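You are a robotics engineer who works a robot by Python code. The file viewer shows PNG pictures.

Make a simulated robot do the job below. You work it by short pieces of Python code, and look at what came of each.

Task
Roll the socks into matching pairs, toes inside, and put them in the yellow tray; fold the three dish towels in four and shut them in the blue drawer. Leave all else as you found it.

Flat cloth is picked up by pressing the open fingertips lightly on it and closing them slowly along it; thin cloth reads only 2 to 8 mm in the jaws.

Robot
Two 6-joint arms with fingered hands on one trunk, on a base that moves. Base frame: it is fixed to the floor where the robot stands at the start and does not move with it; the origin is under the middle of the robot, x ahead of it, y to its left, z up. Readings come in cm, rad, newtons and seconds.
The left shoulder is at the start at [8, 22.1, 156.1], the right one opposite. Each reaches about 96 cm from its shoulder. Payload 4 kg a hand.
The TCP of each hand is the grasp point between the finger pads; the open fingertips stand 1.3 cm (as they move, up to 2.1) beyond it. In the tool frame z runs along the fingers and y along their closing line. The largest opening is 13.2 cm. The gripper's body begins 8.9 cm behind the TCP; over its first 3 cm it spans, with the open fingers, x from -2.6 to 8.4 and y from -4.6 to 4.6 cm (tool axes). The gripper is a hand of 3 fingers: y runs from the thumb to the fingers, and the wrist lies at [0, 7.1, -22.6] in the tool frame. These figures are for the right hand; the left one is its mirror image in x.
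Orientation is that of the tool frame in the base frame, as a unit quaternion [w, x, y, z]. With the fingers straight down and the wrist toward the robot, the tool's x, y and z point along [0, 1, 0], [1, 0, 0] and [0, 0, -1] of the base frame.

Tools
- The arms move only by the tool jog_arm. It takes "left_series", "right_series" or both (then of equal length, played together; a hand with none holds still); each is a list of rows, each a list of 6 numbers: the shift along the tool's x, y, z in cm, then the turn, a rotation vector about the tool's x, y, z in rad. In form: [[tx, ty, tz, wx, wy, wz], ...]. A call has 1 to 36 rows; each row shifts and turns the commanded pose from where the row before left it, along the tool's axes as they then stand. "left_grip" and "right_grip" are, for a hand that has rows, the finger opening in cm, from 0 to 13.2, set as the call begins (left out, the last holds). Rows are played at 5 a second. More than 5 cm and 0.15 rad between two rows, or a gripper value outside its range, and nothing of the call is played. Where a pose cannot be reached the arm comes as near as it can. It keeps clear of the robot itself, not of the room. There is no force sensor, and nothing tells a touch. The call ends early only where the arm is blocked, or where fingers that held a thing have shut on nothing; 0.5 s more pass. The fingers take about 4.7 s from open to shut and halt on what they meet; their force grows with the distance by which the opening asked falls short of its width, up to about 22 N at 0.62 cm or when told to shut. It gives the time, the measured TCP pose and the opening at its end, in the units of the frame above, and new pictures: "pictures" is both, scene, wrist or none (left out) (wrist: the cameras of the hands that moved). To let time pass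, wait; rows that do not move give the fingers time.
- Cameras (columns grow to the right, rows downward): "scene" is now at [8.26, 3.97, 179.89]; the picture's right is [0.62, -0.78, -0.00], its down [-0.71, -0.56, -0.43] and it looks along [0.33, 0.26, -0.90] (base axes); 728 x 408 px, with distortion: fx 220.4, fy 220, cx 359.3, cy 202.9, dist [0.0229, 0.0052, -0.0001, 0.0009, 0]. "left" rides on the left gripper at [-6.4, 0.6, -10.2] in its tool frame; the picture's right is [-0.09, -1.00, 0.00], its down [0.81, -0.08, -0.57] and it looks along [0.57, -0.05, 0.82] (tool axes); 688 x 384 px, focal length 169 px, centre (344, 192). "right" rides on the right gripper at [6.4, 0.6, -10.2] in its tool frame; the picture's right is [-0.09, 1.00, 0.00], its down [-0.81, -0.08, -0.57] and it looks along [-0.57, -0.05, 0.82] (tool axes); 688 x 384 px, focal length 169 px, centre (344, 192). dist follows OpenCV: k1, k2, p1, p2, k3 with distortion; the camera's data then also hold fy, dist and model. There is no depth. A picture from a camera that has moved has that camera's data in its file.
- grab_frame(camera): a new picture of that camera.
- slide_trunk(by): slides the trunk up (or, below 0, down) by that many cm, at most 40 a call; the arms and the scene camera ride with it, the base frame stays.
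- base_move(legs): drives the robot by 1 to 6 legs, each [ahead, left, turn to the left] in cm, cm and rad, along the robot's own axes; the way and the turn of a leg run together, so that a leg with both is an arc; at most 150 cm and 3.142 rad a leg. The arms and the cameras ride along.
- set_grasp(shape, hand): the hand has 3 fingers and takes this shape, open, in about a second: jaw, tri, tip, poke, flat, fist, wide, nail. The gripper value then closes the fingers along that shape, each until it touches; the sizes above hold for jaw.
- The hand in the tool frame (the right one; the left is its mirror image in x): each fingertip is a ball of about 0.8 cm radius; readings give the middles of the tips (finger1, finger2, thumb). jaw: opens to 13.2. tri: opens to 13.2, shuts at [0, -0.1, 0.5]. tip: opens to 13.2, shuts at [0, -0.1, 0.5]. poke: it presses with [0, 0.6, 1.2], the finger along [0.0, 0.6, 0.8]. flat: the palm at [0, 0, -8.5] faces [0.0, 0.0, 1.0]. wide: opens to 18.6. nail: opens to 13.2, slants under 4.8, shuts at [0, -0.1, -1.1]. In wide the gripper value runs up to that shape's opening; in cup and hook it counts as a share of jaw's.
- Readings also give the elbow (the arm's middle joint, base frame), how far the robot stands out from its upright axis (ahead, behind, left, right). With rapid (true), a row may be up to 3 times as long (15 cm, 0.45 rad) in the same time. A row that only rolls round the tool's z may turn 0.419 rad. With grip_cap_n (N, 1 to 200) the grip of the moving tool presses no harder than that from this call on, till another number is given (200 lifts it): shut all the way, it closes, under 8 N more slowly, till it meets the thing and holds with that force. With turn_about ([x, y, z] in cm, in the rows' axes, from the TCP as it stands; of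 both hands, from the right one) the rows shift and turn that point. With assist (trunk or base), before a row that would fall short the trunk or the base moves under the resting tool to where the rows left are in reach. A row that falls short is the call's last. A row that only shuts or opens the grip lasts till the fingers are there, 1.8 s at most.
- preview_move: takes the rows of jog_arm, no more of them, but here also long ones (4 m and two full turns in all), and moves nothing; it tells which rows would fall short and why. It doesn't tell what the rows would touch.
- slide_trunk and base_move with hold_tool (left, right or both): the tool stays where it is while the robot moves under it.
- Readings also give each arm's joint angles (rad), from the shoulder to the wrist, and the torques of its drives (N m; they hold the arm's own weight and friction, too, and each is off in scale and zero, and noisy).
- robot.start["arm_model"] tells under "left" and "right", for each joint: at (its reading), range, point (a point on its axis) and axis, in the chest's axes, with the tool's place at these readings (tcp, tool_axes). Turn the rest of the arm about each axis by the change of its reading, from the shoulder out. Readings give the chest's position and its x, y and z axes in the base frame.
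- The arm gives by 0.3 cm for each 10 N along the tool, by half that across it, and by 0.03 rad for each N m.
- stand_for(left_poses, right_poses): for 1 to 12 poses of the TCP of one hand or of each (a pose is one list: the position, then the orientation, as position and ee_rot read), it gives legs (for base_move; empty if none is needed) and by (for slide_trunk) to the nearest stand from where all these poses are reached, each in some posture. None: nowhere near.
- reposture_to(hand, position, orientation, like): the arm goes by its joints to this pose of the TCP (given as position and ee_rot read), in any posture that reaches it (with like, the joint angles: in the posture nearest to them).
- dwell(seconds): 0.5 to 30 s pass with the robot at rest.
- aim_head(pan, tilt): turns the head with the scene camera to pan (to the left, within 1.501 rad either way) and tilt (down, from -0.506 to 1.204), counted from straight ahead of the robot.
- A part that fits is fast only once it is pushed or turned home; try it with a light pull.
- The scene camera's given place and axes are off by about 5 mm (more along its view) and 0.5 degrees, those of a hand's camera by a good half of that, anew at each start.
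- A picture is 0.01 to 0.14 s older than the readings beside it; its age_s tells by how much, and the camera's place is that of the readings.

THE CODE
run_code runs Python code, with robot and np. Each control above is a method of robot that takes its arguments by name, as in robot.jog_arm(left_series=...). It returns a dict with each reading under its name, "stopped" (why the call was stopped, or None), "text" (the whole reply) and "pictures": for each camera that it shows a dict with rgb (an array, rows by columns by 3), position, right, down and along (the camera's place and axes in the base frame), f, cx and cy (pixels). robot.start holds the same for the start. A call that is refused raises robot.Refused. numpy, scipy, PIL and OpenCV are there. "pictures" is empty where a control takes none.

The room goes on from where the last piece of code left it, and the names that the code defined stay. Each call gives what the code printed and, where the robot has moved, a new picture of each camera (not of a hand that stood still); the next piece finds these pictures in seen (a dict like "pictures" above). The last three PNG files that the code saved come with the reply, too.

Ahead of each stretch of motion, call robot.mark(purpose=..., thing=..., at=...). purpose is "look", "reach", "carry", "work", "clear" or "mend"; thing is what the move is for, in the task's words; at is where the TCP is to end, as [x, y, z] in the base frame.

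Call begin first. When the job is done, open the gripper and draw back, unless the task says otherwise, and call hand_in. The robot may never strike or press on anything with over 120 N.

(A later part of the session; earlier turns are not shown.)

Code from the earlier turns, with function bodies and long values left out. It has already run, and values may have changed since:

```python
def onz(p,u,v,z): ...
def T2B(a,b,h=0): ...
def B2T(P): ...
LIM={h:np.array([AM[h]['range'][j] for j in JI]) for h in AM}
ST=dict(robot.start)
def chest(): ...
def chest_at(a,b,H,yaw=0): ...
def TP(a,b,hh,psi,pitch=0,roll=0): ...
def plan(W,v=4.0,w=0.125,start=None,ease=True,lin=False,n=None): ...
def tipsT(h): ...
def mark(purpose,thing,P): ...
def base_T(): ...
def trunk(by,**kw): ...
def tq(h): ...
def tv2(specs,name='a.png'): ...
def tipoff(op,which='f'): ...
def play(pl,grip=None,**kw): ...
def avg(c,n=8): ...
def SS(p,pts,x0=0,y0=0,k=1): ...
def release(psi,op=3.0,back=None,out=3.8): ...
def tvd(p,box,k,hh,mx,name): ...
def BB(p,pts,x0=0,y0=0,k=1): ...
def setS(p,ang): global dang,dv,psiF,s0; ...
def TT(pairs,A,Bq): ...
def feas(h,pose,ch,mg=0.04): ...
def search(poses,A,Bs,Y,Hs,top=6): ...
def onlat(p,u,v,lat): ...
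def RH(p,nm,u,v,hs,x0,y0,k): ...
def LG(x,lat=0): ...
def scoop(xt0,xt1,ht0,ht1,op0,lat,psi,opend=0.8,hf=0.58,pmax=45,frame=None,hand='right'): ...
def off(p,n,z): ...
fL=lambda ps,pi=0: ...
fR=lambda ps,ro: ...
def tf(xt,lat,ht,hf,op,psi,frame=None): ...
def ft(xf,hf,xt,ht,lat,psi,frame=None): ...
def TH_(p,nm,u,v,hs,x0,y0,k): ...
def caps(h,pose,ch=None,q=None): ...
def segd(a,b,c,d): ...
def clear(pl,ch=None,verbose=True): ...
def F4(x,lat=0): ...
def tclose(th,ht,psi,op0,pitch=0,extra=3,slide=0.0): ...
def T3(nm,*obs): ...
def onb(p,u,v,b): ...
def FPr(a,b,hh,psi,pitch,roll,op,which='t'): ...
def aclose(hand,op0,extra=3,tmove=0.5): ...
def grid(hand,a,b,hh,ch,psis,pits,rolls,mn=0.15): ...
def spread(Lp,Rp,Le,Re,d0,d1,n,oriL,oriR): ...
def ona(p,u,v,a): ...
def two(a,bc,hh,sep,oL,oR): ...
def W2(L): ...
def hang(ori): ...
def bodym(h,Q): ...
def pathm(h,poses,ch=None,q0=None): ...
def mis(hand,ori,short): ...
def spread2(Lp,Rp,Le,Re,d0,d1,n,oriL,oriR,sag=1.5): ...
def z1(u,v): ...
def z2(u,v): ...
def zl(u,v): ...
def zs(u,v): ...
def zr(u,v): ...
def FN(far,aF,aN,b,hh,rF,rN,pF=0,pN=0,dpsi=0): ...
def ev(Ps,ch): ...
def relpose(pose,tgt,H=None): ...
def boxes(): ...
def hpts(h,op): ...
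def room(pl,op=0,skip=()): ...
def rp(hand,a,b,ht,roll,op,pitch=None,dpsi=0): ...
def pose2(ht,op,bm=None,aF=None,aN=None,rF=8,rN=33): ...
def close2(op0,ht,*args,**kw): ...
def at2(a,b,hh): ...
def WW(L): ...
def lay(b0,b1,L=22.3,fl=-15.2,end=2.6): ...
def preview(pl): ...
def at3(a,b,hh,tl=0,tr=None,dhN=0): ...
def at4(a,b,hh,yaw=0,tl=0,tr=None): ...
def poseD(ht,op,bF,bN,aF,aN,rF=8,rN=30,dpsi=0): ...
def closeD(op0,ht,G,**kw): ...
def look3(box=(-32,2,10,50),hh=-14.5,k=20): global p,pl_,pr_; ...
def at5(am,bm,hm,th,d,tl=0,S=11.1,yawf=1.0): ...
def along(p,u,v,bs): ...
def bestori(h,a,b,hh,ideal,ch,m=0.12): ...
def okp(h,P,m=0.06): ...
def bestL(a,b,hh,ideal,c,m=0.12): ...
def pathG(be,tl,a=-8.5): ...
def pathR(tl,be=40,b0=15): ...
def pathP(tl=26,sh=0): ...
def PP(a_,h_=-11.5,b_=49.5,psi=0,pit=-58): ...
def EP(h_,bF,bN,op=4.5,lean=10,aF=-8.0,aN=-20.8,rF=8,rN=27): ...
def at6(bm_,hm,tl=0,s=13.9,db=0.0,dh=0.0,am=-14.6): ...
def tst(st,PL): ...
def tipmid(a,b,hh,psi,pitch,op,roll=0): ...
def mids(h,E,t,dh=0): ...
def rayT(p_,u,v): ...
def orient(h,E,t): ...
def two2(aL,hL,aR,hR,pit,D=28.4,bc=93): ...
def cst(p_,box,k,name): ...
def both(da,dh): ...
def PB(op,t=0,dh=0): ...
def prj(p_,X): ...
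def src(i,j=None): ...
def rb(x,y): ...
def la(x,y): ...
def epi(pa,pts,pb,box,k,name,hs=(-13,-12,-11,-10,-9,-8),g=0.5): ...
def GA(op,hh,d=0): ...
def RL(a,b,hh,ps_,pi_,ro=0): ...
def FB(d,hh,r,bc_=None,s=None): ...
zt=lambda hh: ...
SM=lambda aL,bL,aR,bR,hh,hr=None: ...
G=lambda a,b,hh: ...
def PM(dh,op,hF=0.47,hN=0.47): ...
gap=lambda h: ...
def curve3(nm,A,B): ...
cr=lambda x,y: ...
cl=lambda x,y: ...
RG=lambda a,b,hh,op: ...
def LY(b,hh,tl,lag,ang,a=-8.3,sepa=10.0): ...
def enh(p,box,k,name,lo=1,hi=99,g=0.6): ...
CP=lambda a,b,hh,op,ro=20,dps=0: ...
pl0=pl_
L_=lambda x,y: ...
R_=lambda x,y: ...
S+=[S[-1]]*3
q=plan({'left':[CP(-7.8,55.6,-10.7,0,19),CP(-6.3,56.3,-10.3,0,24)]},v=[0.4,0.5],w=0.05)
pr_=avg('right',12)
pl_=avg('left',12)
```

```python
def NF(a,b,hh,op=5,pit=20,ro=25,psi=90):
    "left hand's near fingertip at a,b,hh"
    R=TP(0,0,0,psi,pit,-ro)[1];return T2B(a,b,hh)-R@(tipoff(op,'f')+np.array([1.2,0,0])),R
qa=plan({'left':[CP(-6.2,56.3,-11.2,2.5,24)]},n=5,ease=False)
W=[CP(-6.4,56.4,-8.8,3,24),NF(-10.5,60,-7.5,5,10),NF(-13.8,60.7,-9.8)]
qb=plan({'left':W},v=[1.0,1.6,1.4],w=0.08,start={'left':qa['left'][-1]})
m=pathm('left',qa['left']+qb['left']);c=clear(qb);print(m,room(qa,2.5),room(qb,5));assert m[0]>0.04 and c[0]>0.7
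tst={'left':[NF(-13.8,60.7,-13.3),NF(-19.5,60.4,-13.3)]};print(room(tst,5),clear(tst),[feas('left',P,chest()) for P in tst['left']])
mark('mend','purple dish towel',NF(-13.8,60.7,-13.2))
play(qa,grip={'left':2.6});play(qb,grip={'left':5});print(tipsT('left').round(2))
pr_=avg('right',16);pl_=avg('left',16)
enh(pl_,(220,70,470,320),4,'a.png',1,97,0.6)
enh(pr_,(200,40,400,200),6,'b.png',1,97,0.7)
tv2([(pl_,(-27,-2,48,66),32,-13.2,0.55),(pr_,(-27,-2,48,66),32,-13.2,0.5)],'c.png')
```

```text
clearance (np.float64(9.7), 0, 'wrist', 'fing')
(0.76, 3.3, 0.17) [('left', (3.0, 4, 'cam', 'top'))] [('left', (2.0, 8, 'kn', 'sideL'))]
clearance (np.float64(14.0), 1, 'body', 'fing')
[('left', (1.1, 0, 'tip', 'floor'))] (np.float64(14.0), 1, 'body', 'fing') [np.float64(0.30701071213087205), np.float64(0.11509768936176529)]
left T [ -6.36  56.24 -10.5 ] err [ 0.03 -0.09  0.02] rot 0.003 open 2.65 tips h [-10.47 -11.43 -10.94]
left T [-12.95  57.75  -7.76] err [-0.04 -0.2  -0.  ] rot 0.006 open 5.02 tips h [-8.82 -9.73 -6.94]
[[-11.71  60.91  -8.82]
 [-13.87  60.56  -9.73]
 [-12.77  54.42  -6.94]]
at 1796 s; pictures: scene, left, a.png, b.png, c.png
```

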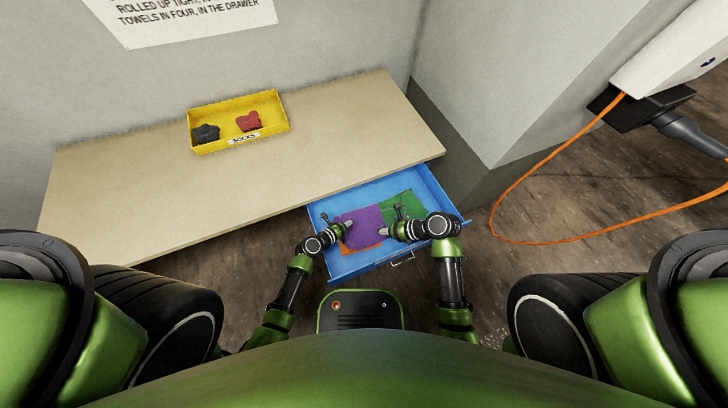

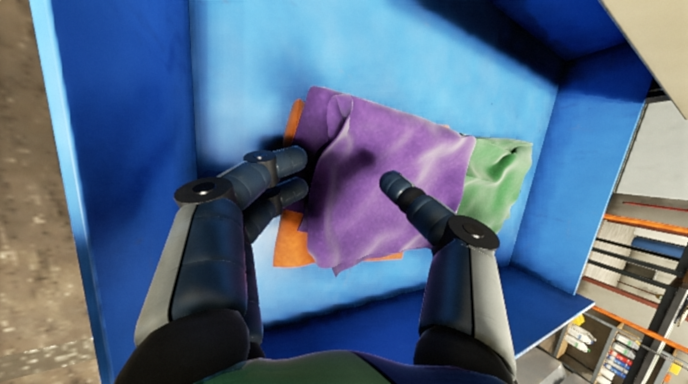

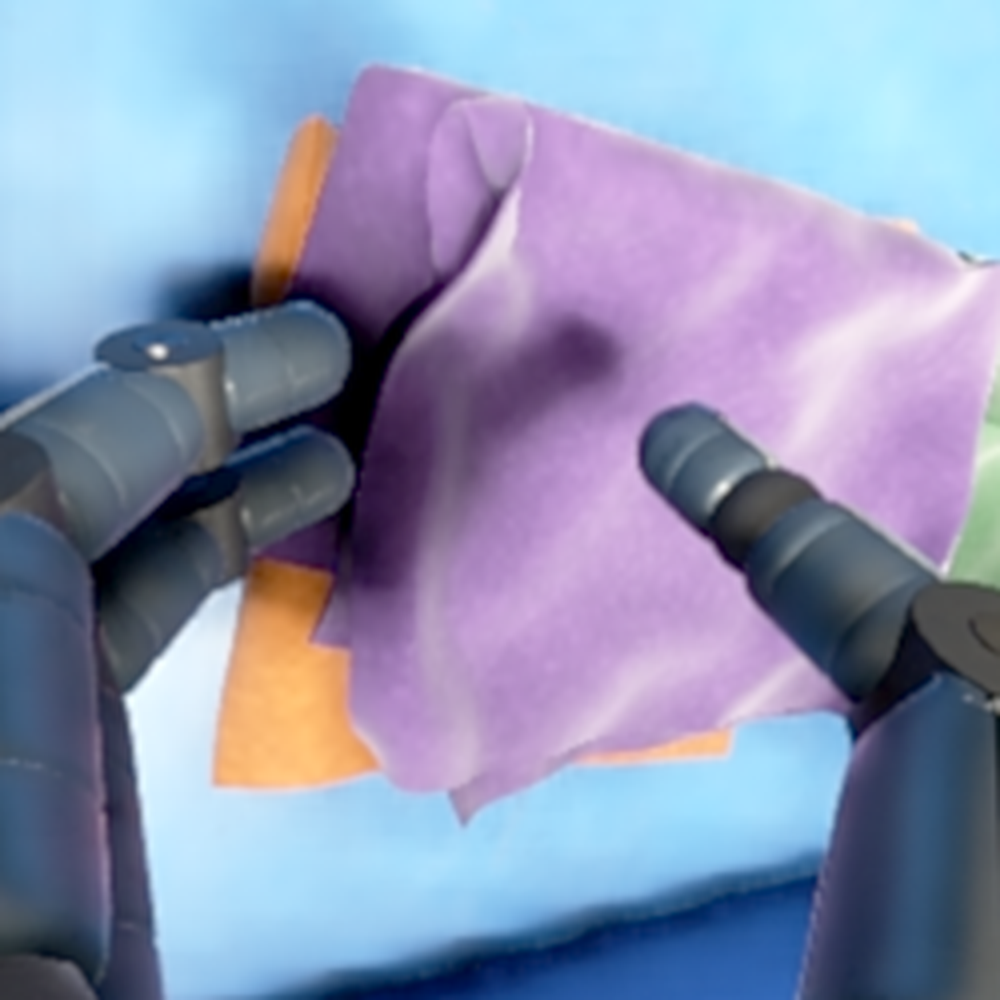

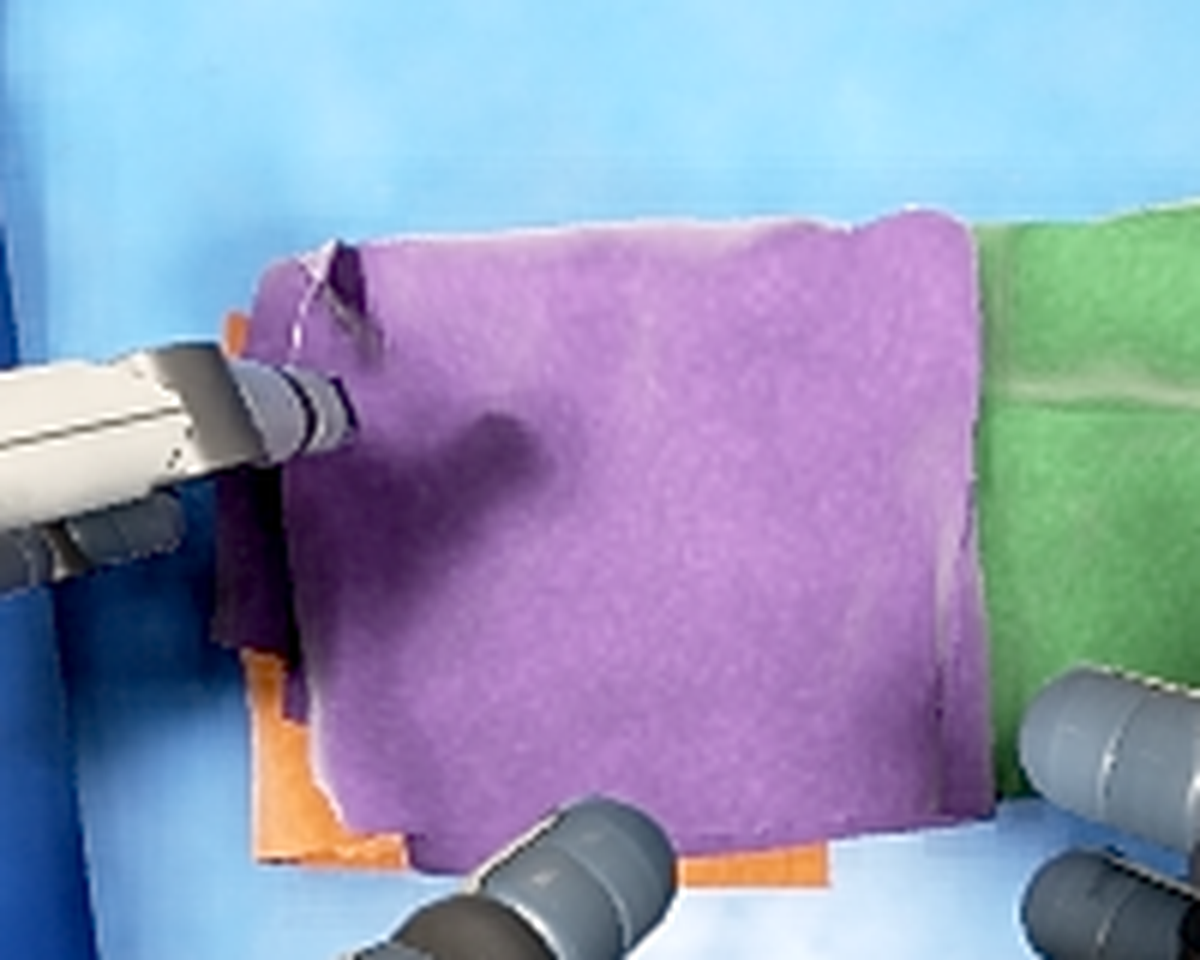

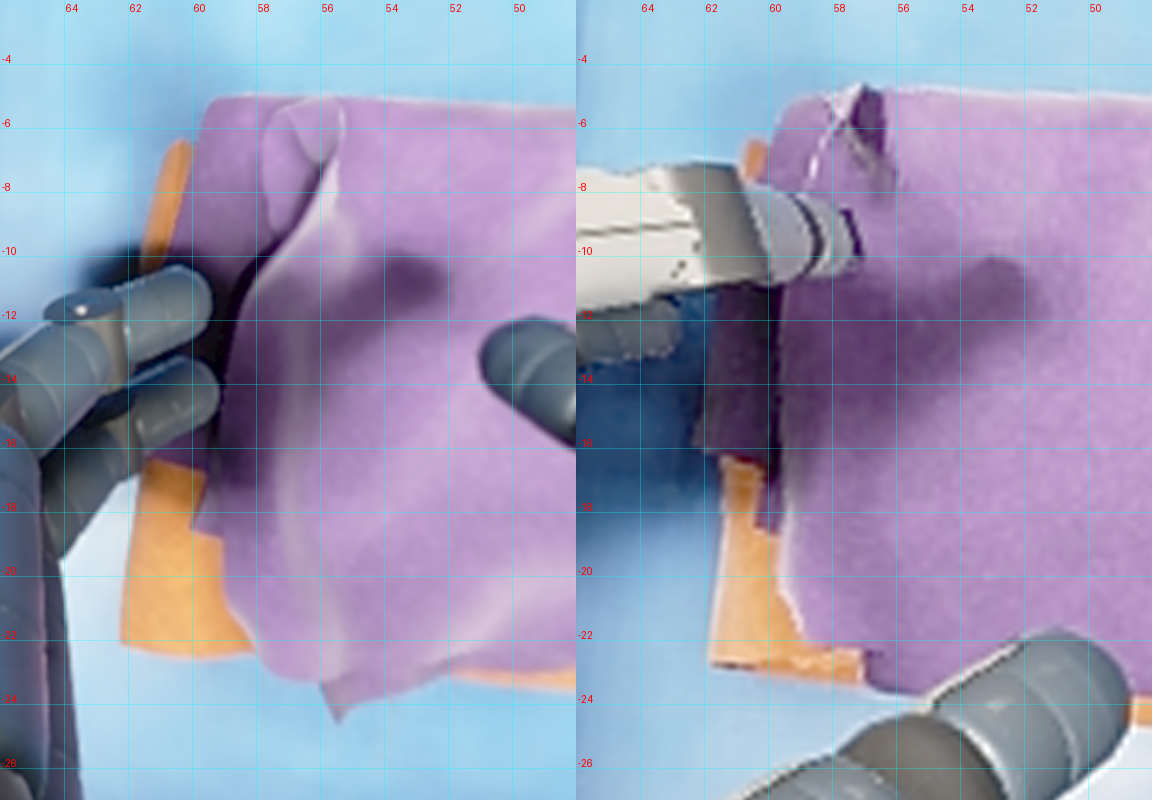

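```python
q=plan({'left':[NF(-13.8,60.85,-12,ro=23),NF(-13.8,60.85,-13.2,ro=23)]},v=[1.0,0.5],w=0.06)
q2=plan({'left':[NF(-16.0,60.8,-13.2,ro=23)]},v=0.4,start={'left':q['left'][-1]})
full={'left':q['left']+q2['left']};m=pathm('left',full['left']);print(m,room(full,5));assert m[0]>0.04
mark('mend','purple dish towel',NF(-19,60.5,-13.2,ro=23))
play(full);print(tipsT('left').round(2))
pr_=avg('right',16);pl_=avg('left',16)
enh(pl_,(220,70,470,320),4,'a.png',1,97,0.6)
enh(pr_,(200,40,400,200),6,'b.png',1,97,0.7)
tv2([(pl_,(-27,-2,48,66),32,-13.2,0.55),(pr_,(-27,-2,48,66),32,-13.2,0.5)],'c.png')
```

```text
(0.76, 4.9, 0.03) [('left', (1.2, 5, 'tip', 'floor'))]
left T [-15.11  57.85 -11.17] err [-0.04 -0.19  0.02] rot 0.004 open 4.97 tips h [-12.26 -13.19 -10.36]
[[-13.85  60.99 -12.26]
 [-15.96  60.61 -13.19]
 [-14.97  54.51 -10.36]]
at 1799 s; pictures: scene, left, a.png, b.png, c.png
```

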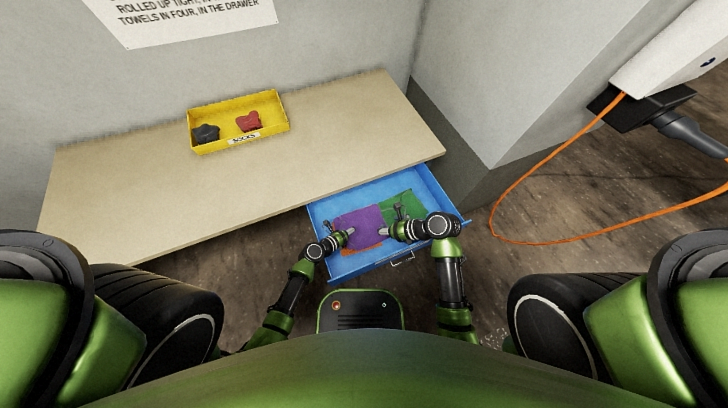

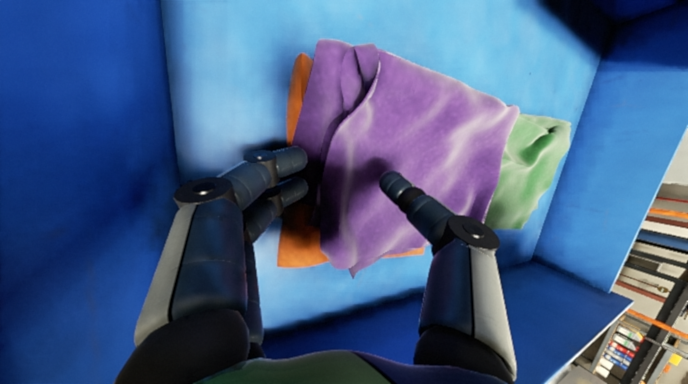

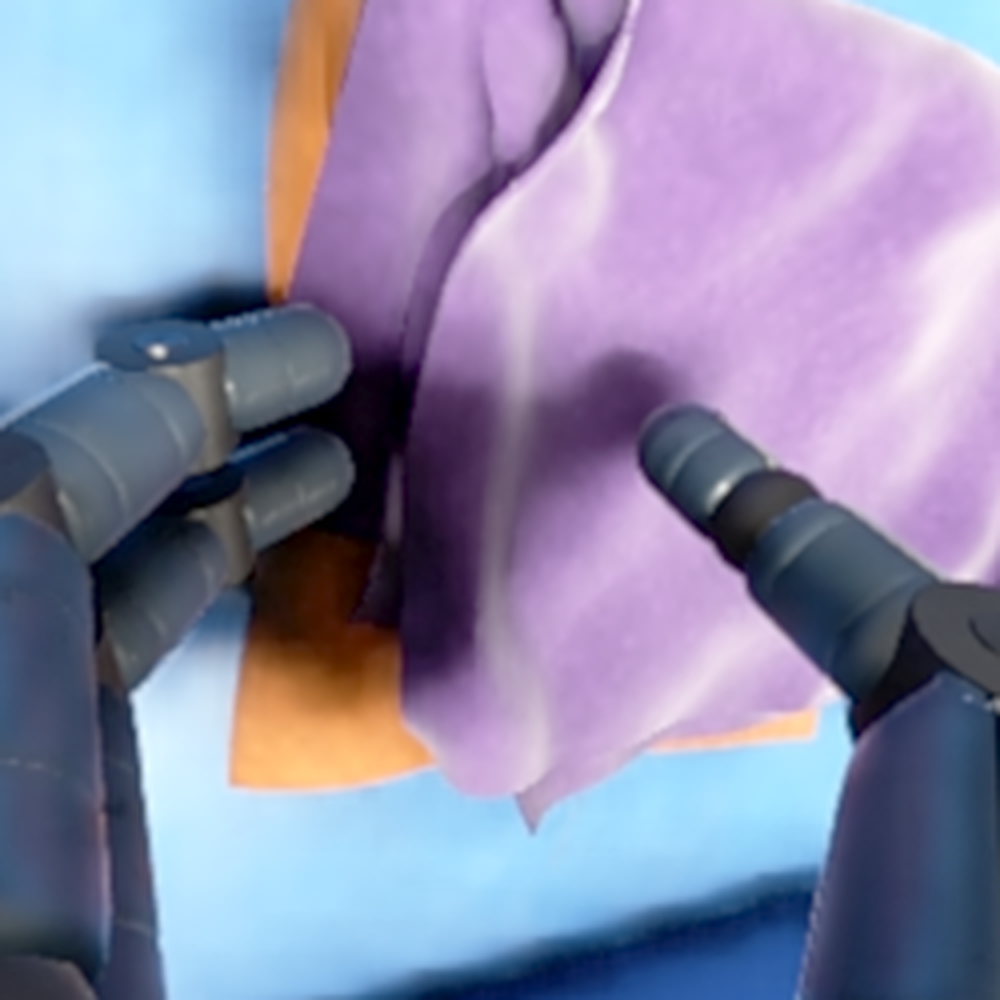

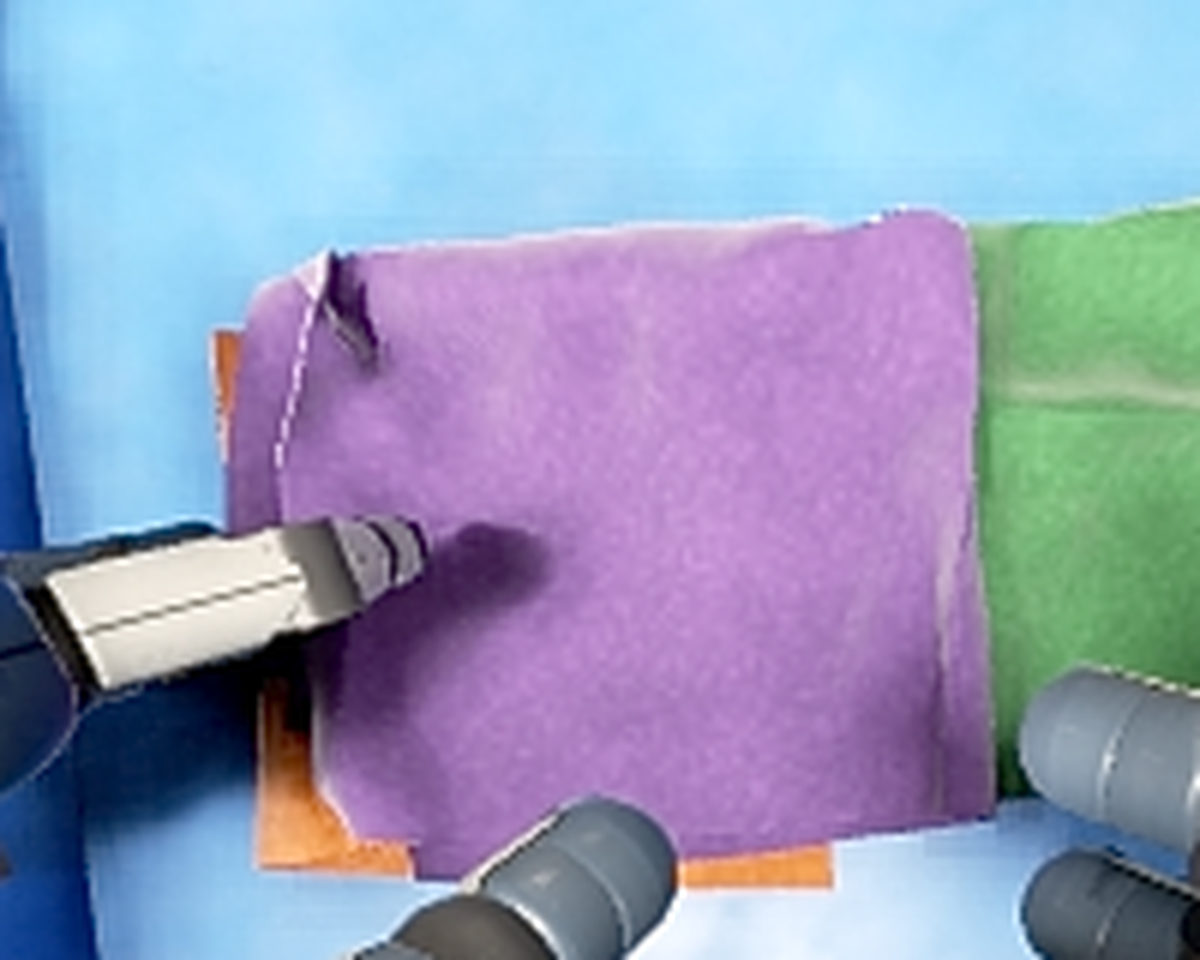

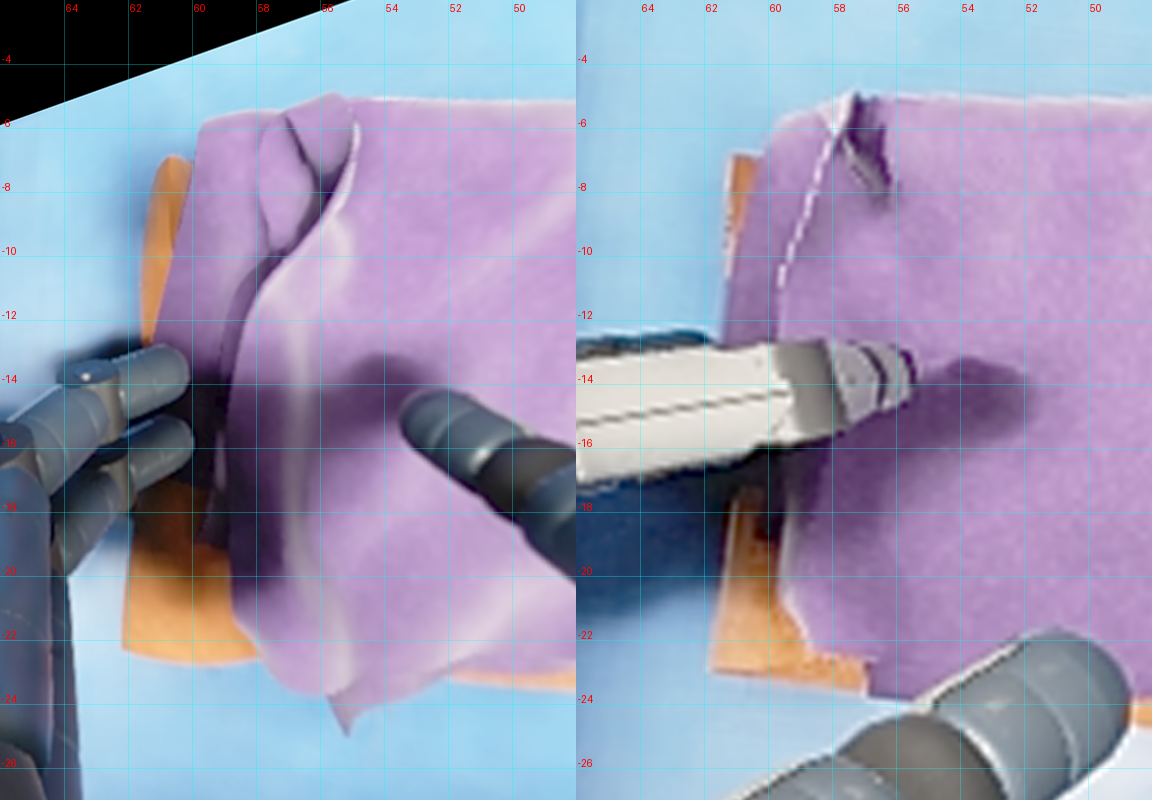

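```python
ch=chest()
for psi in (0,10,20,-10):
    for pit in (0,-6,-12):
        for ro in (0,-6):
            Ps=[tipmid(-13.4,61,-13.2,psi,pit,4,ro),tipmid(-18.5,60.6,-12,psi,pit,0,ro),tipmid(-13.4,61,-7,psi,pit,4,ro)]
            print(psi,pit,ro,[round(float(feas('left',P,ch)),2) for P in Ps],room({'left':Ps},4,skip=(('tip','floor'),('kn','floor'),('th','floor')))[0][1])
T3('tip',(pl_,353.3,278.3),(pr_,269.2,186.3))
T3('orange corner',(pl_,277.7,266),(pr_,242.7,184.7))
```

```text
0 0 0 [0.02, 0.01, -0.15] (4.2, 0, 'kn', 'sideL')
0 0 -6 [0.04, 0.03, -0.13] (3.1, 0, 'body', 'sideL')
0 -6 0 [0.09, 0.08, -0.09] (4.1, 0, 'body', 'sideL')
0 -6 -6 [0.11, 0.11, -0.06] (3.0, 0, 'body', 'sideL')
0 -12 0 [0.16, 0.16, -0.01] (4.0, 0, 'body', 'sideL')
0 -12 -6 [0.19, 0.2, 0.02] (2.9, 0, 'body', 'sideL')
10 0 0 [0.08, 0.08, -0.08] (3.3, 0, 'kn', 'sideL')
10 0 -6 [0.11, 0.11, -0.05] (2.6, 0, 'kn', 'sideL')
10 -6 0 [0.15, 0.14, -0.02] (3.4, 0, 'kn', 'sideL')
10 -6 -6 [0.18, 0.19, 0.02] (2.8, 0, 'kn', 'sideL')
10 -12 0 [0.22, 0.22, 0.05] (3.5, 0, 'kn', 'sideL')
10 -12 -6 [0.26, 0.27, 0.09] (3.0, 0, 'kn', 'sideL')
20 0 0 [0.15, 0.16, -0.01] (2.5, 0, 'kn', 'sideL')
20 0 -6 [0.19, 0.2, 0.04] (2.1, 0, 'kn', 'sideL')
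20 -6 0 [0.21, 0.22, 0.05] (2.7, 0, 'kn', 'sideL')
20 -6 -6 [0.26, 0.28, 0.1] (2.2, 0, 'kn', 'sideL')
20 -12 0 [0.28, 0.29, 0.11] (2.9, 0, 'kn', 'sideL')
20 -12 -6 [0.28, 0.35, 0.17] (2.4, 0, 'kn', 'sideL')
-10 0 0 [-0.03, -0.05, -0.21] (3.9, 0, 'body', 'sideL')
-10 0 -6 [-0.01, -0.03, -0.19] (2.9, 0, 'body', 'sideL')
-10 -6 0 [0.04, 0.02, -0.14] (3.7, 0, 'body', 'sideL')
-10 -6 -6 [0.06, 0.05, -0.12] (2.6, 0, 'body', 'sideL')
-10 -12 0 [0.12, 0.1, -0.06] (3.4, 0, 'body', 'sideL')
-10 -12 -6 [0.14, 0.14, -0.03] (2.3, 0, 'body', 'sideL')
tip [-23.7  56.  -11.7] [0.08 0.08]
orange corner [-23.   62.2 -14. ] [0.12 0.12]
at 1799 s; pictures: none, as the robot has not moved
```

```python
bt=base_T();print(bt,ch[0])
for H in (138.1,143,146,149):
    c2=chest_at(bt[0],bt[1],H,bt[2])
    Ps=[tipmid(-13.4,61,-13.2,0,0,4,0),tipmid(-18.5,60.6,-12,0,0,0,0),tipmid(-13.4,61,-8,0,-4,4,0),tipmid(-13.4,61,-13.2,180,0,4,0)]
    pit=-56
    Wr=[TP(-30,46,4.5,-55,-20,18),TP(-38.5,47,0.5,-22,-40,6),TP(-39.8,48.7,-7,-4,pit+6,0),PP(-37.2,-12,pit=pit),PP(-18,-12,pit=pit),PP(1.9,-12,pit=pit)]
    print(H,[round(float(feas('left',P,c2)),2) for P in Ps],[round(float(feas('right',P,c2)),2) for P in Wr])
print(ST['left_joints'] if 'left_joints' in ST else [k for k in ST], LIM['left'])
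```

```text
(np.float64(-56.36993699042434), np.float64(67.41880675075457), -0.396) [  3.94  61.78 138.13]
138.1 [0.02, 0.01, -0.08, -1.22] [0.11, 0.23, 0.36, 0.45, 0.7, 0.53]
143 [0.18, 0.14, 0.06, -1.32] [0.24, 0.38, 0.42, 0.52, 0.58, 0.18]
146 [0.29, 0.24, 0.15, -1.4] [0.32, 0.43, 0.46, 0.49, 0.48, -9.0]
149 [0.18, 0.34, 0.24, -1.5] [0.4, 0.46, 0.51, 0.41, 0.35, -9.0]
['stopped', 'text', 'clock', 'left_position', 'left_ee_rot', 'left_opening', 'left_shape', 'left_fingertips', 'left_joint angles', 'left_joint torques', 'left_elbow', 'right_position', 'right_ee_rot', 'right_opening', 'right_shape', 'right_fingertips', 'right_joint angles', 'right_joint torques', 'right_elbow', 'trunk travel left (down, up)', 'robot x, y, heading', 'stands out', 'chest position', 'chest axes', 'head pan, tilt', 'pictures', 'arm_model', "left joints allow a turn about the tool's z of", "right joints allow a turn about the tool's z of", 'taken', 'right hand out of reach, approached as far as the arm can', 'stopped in row 4 (left hand)'] [[-1.87  1.87]
 [-1.15  2.16]
 [ 0.03  2.57]
 [-2.86  2.86]
 [-2.01  2.01]
 [-3.    3.  ]]
at 1799 s; pictures: none, as the robot has not moved
```

```python
mark('mend','purple dish towel',tipmid(-13.4,61,-13.2,0,0,4,0))
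trunk(5)
W=[tipmid(-14,59,-7.5,48,0,4.5,-10),tipmid(-13.6,60.6,-8.6,10,-6,4,-2),tipmid(-13.5,60.9,-10,0,-3,4,0)]
q=plan({'left':W},v=1.5,w=0.125);m=pathm('left',q['left']);c=clear(q);rm=room(q,4.5);print(m,rm);assert m[0]>0.04 and c[0]>0.7 and rm[0][1][0]>1
play(q,grip={'left':4});print(tipsT('left').round(2))
pr_=avg('right',16);pl_=avg('left',16)
enh(pl_,(220,70,470,320),4,'a.png',1,97,0.6)
enh(pr_,(220,40,400,200),6,'b.png',1,97,0.7)
tv2([(pl_,(-27,-2,48,66),32,-13.3,0.55),(pr_,(-27,-2,48,66),32,-13.3,0.5)],'c.png')
```

```text
chest [3.94, 61.78, 143.13]
clearance (np.float64(13.6), 12, 'wrist', 'fing')
(0.11, 2.9, 0.16) [('left', (1.9, 3, 'kn', 'sideL'))]
left T [-13.44  60.92  -9.44] err [0.04 0.02 0.08] rot 0.003 open 3.95 tips h [-9.87 -9.78 -9.98]
[[-10.61  59.75  -9.87]
 [-10.63  62.18  -9.78]
 [-16.36  60.97  -9.98]]
at 1804 s; pictures: scene, right, left, a.png, b.png, c.png
```

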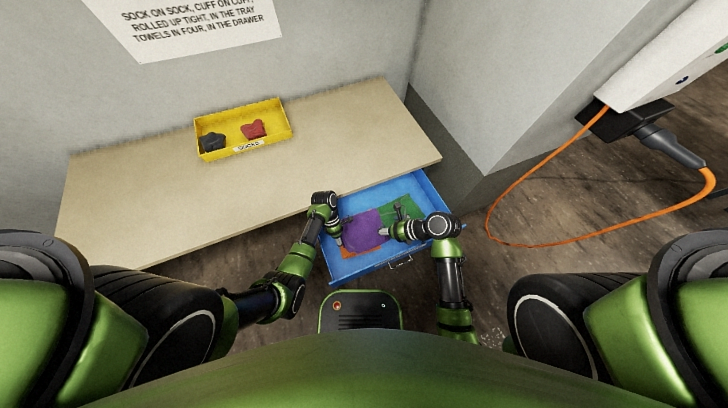

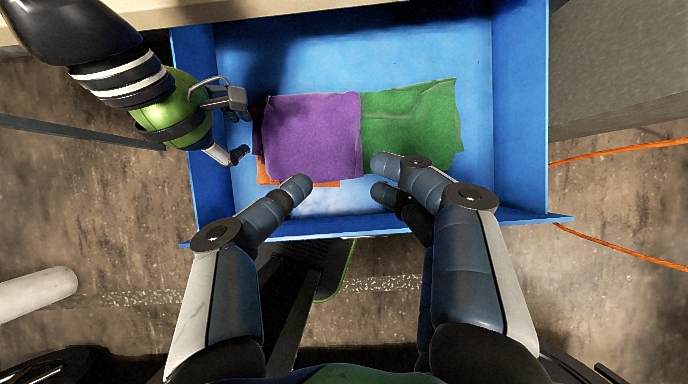

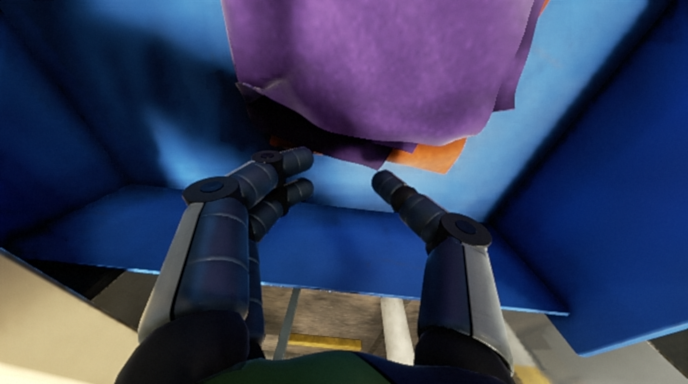

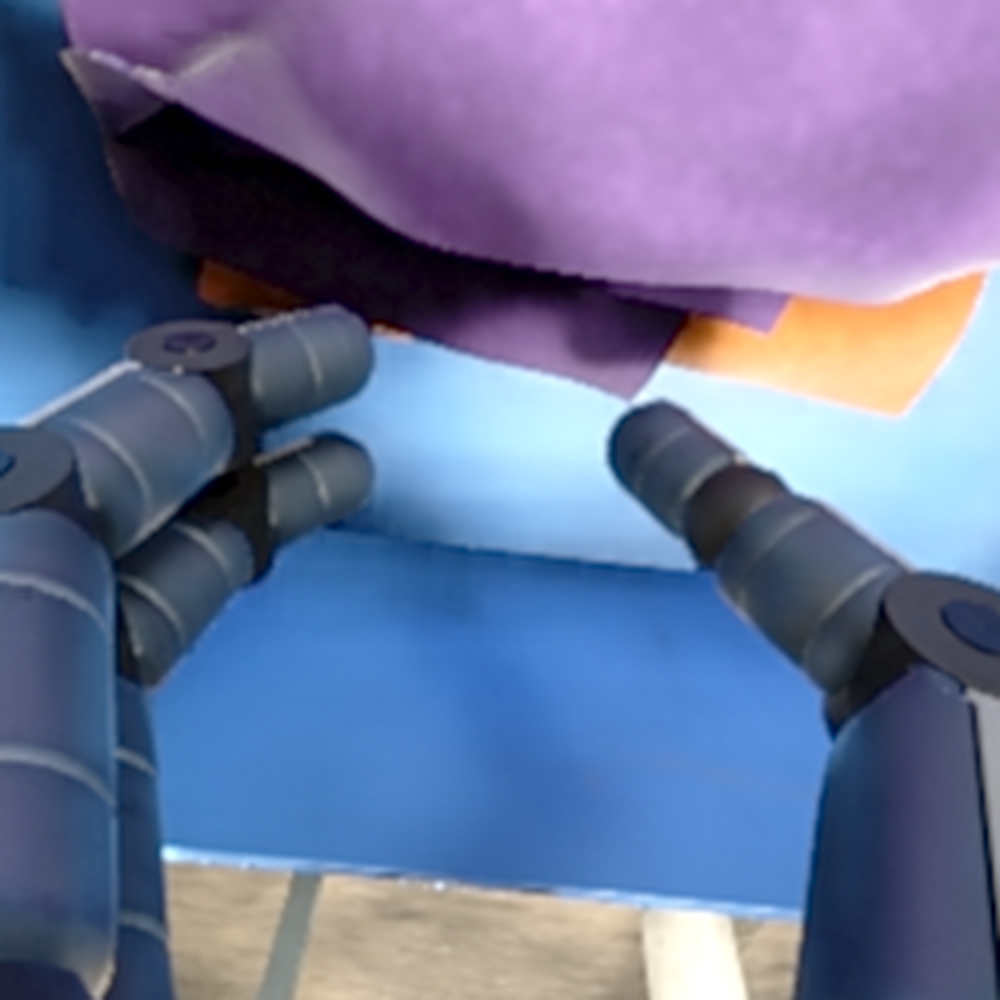

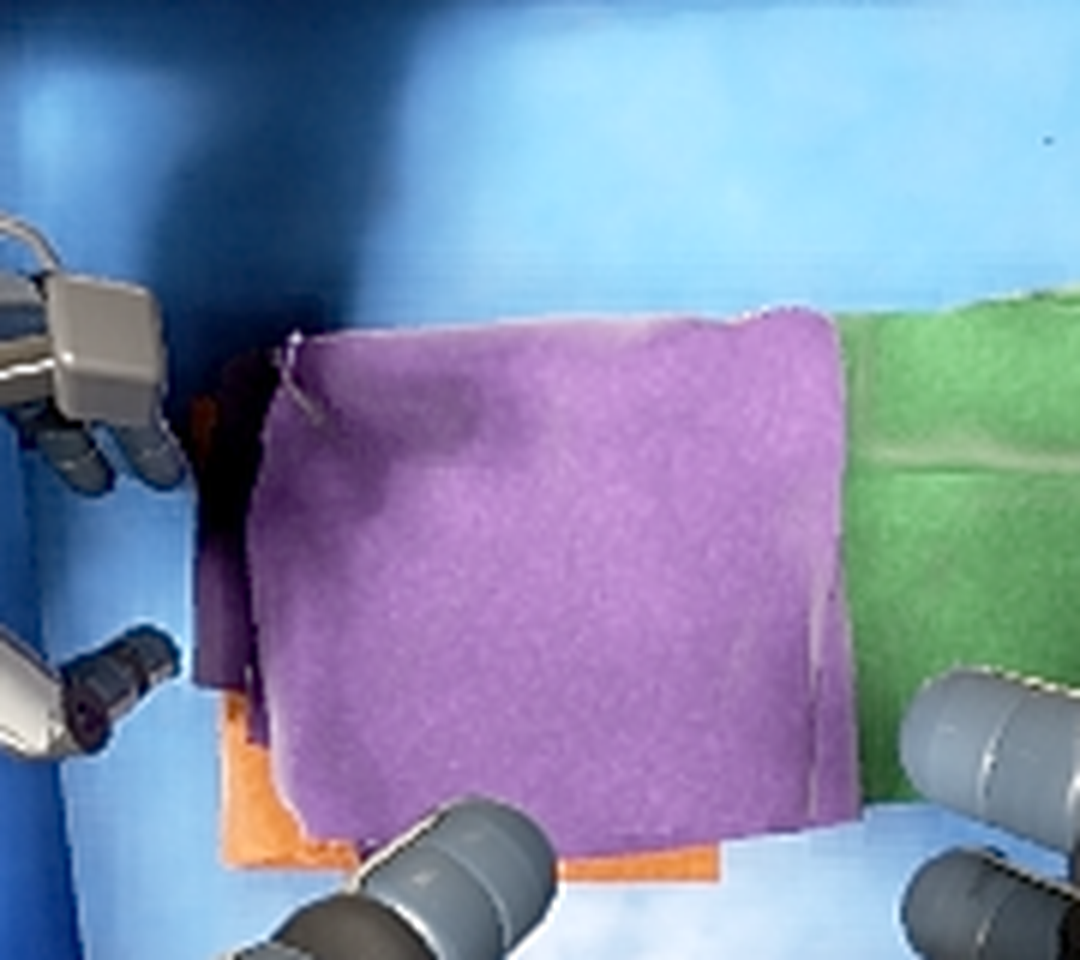

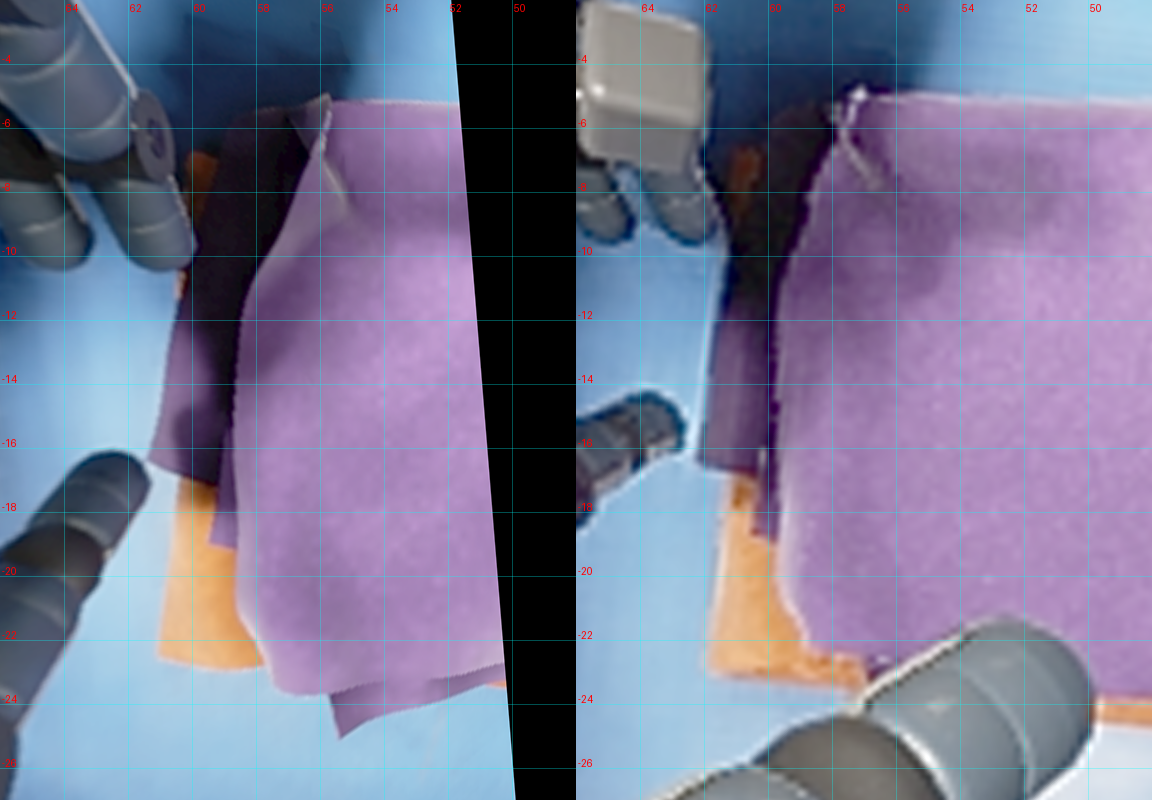

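```python
print(tipsT('left').round(2))
for nm,u,v,hh in [('thumb',220+152/6,40+652/6,-9.98),('f right',220+163/6,40+465/6,-9.87),('f left',220+88/6,40+470/6,-9.78)]: print(nm,B2T(onz(pr_,u,v,zt(hh))).round(2))
for nm,u,v,hh in [('thumb',220+652/4,70+445/4,-9.98),('f right',220+335/4,70+345/4,-9.87),('f left',220+340/4,70+470/4,-9.78)]: print(nm,B2T(onz(pl_,u,v,zt(hh))).round(2))
T3('inner corner',(pl_,220+628/4,70+400/4),(pr_,220+193/6,40+684/6))
T3('top-inner corner',(pl_,220+770/4,70+335/4),(pr_,220+247/6,40+742/6))
T3('orange corner',(pl_,220+902/4,70+416/4),(pr_,220+222/6,40+864/6))
T3('orange far corner',(pl_,220+200/4,70+298/4),(pr_,220+192/6,40+398/6))
```

```text
[[-10.61  59.75  -9.87]
 [-10.63  62.18  -9.78]
 [-16.36  60.97  -9.98]]
thumb [-16.1   61.49  -9.98]
f right [-10.31  60.34  -9.87]
f left [-10.27  62.74  -9.78]
thumb [-16.29  60.62  -9.98]
f right [-10.58  59.27  -9.87]
f left [-10.59  61.75  -9.78]
inner corner [-16.5  61.9 -13.5] [0.33 0.33]
top-inner corner [-18.8  59.6 -12.4] [0.35 0.35]
orange corner [-23.   61.7 -13.7] [0.36 0.36]
orange far corner [-10.   57.3  -6.5] [0.02 0.02]
at 1804 s; pictures: none, as the robot has not moved
```

```python
PQ=lambda a,hh,op,b=60.75: tipmid(a,b,hh,0,0,op,0)
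q=plan({'left':[PQ(-13.15,-12,4),PQ(-13.1,-13.3,4)]},v=[1.0,0.5]);m=pathm('left',q['left']);print(m);assert m[0]>0.04
mark('mend','purple dish towel',PQ(-12.5,-13,0))
play(q);print(tipsT('left').round(2))
S=[PQ(-13.1+0.08*k,-13.3+0.05*max(0,k-3),max(0,4-0.56*k)) for k in range(1,9)];S+=[S[-1]]*3
play({'left':S},grip={'left':0},grip_cap_n=14);print(ST['left_fingertips'],gap('left'),tipsT('left').round(2))
pr_=avg('right',16);pl_=avg('left',16)
enh(pl_,(220,70,470,250),5,'a.png',1,97,0.5)
enh(pr_,(220,80,340,200),8,'b.png',1,90,0.6)
```

```text
(0.12, 9.5, 0.07)
left T [-13.04  60.74 -12.72] err [ 0.01 -0.01  0.11] rot 0.006 open 3.95 tips h [-13.29 -13.21 -13.1 ]
[[-10.23  59.57 -13.29]
 [-10.25  62.   -13.21]
 [-15.98  60.79 -13.1 ]]
left T [-12.42  60.79 -12.52] err [-0.    0.04  0.06] rot 0.006 open 0.0 tips h [-13.14 -12.9  -12.96]
[[-1.27, 0.58, 0.63], [1.14, 0.0, 0.37], [0.03, -0.57, 0.44]] 0.86 [[-11.84  59.51 -13.14]
 [-12.42  61.92 -12.9 ]
 [-12.99  60.81 -12.96]]
at 1810 s; pictures: scene, left, a.png, b.png
```

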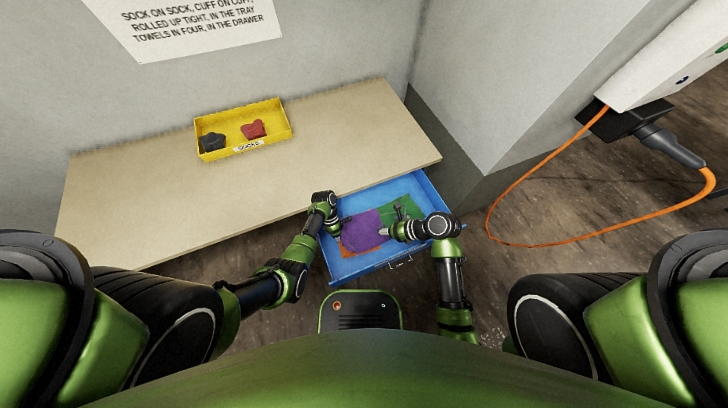

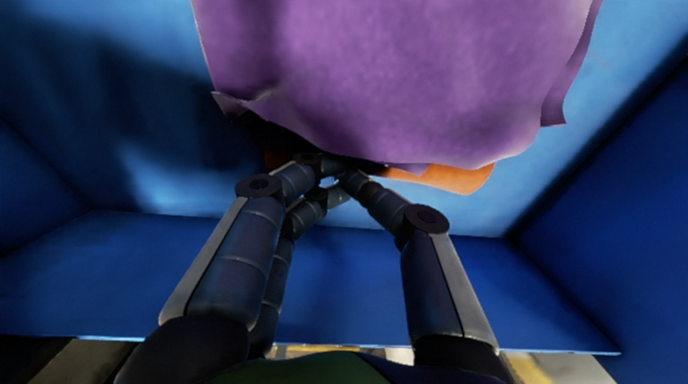

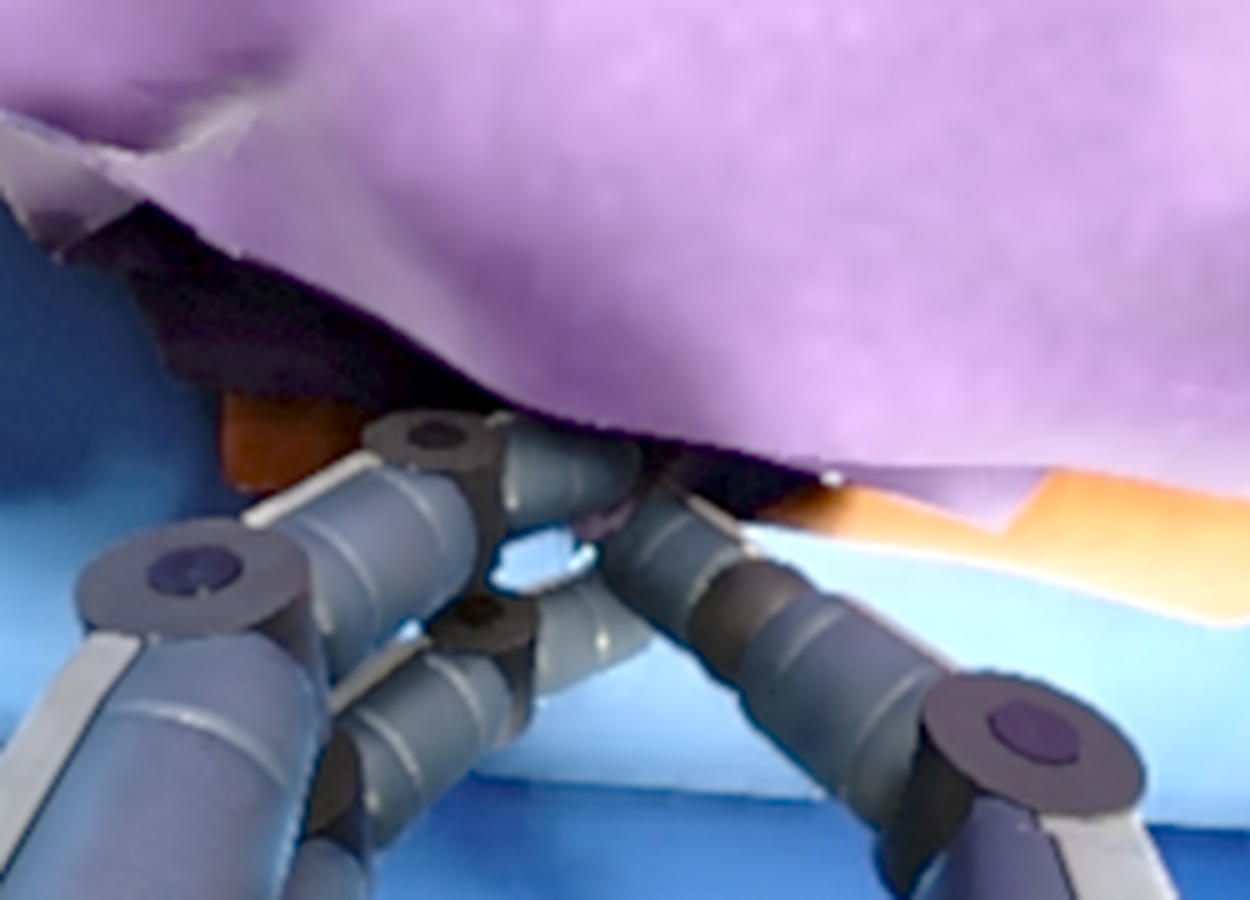

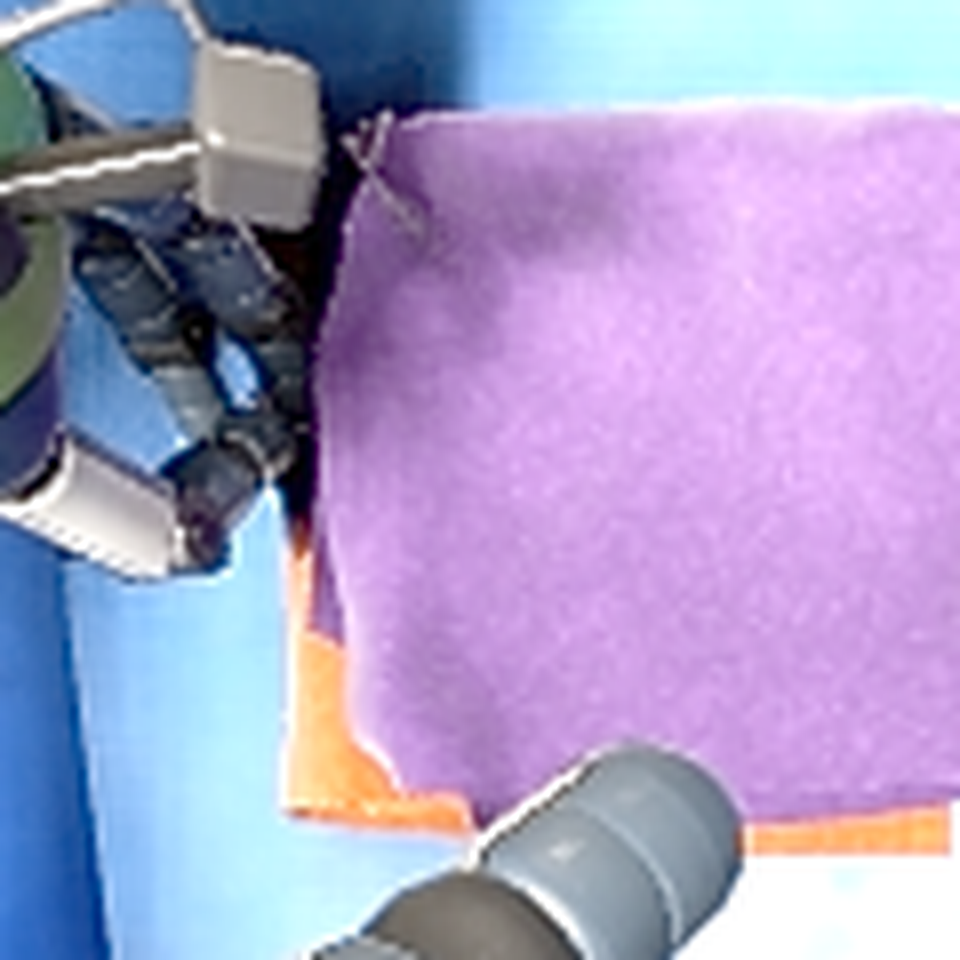

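```python
q=plan({'left':[PQ(-12.7,-12.2,0,60.9),PQ(-15,-11.9,0,61.0)]},v=[0.4,0.5]);m=pathm('left',q['left']);print(m);assert m[0]>0.04
mark('mend','purple dish towel',PQ(-19,-12,0))
play(q);print(ST['left_fingertips'],gap('left'),tipsT('left').round(2))
pr_=avg('right',16);pl_=avg('left',16)
enh(pl_,(220,70,470,250),5,'a.png',1,97,0.5)
enh(pr_,(220,80,340,200),8,'b.png',1,90,0.6)
```

```text
(0.13, 9.4, 0.03)
left T [-14.88  60.97 -11.4 ] err [ 0.07 -0.04  0.03] rot 0.004 open 0.0 tips h [-12.03 -11.77 -11.84]
[[-1.27, 0.58, 0.63], [1.14, 0.0, 0.37], [0.03, -0.57, 0.44]] 0.86 [[-14.3   59.7  -12.03]
 [-14.88  62.11 -11.77]
 [-15.45  61.   -11.84]]
at 1812 s; pictures: scene, left, a.png, b.png
```

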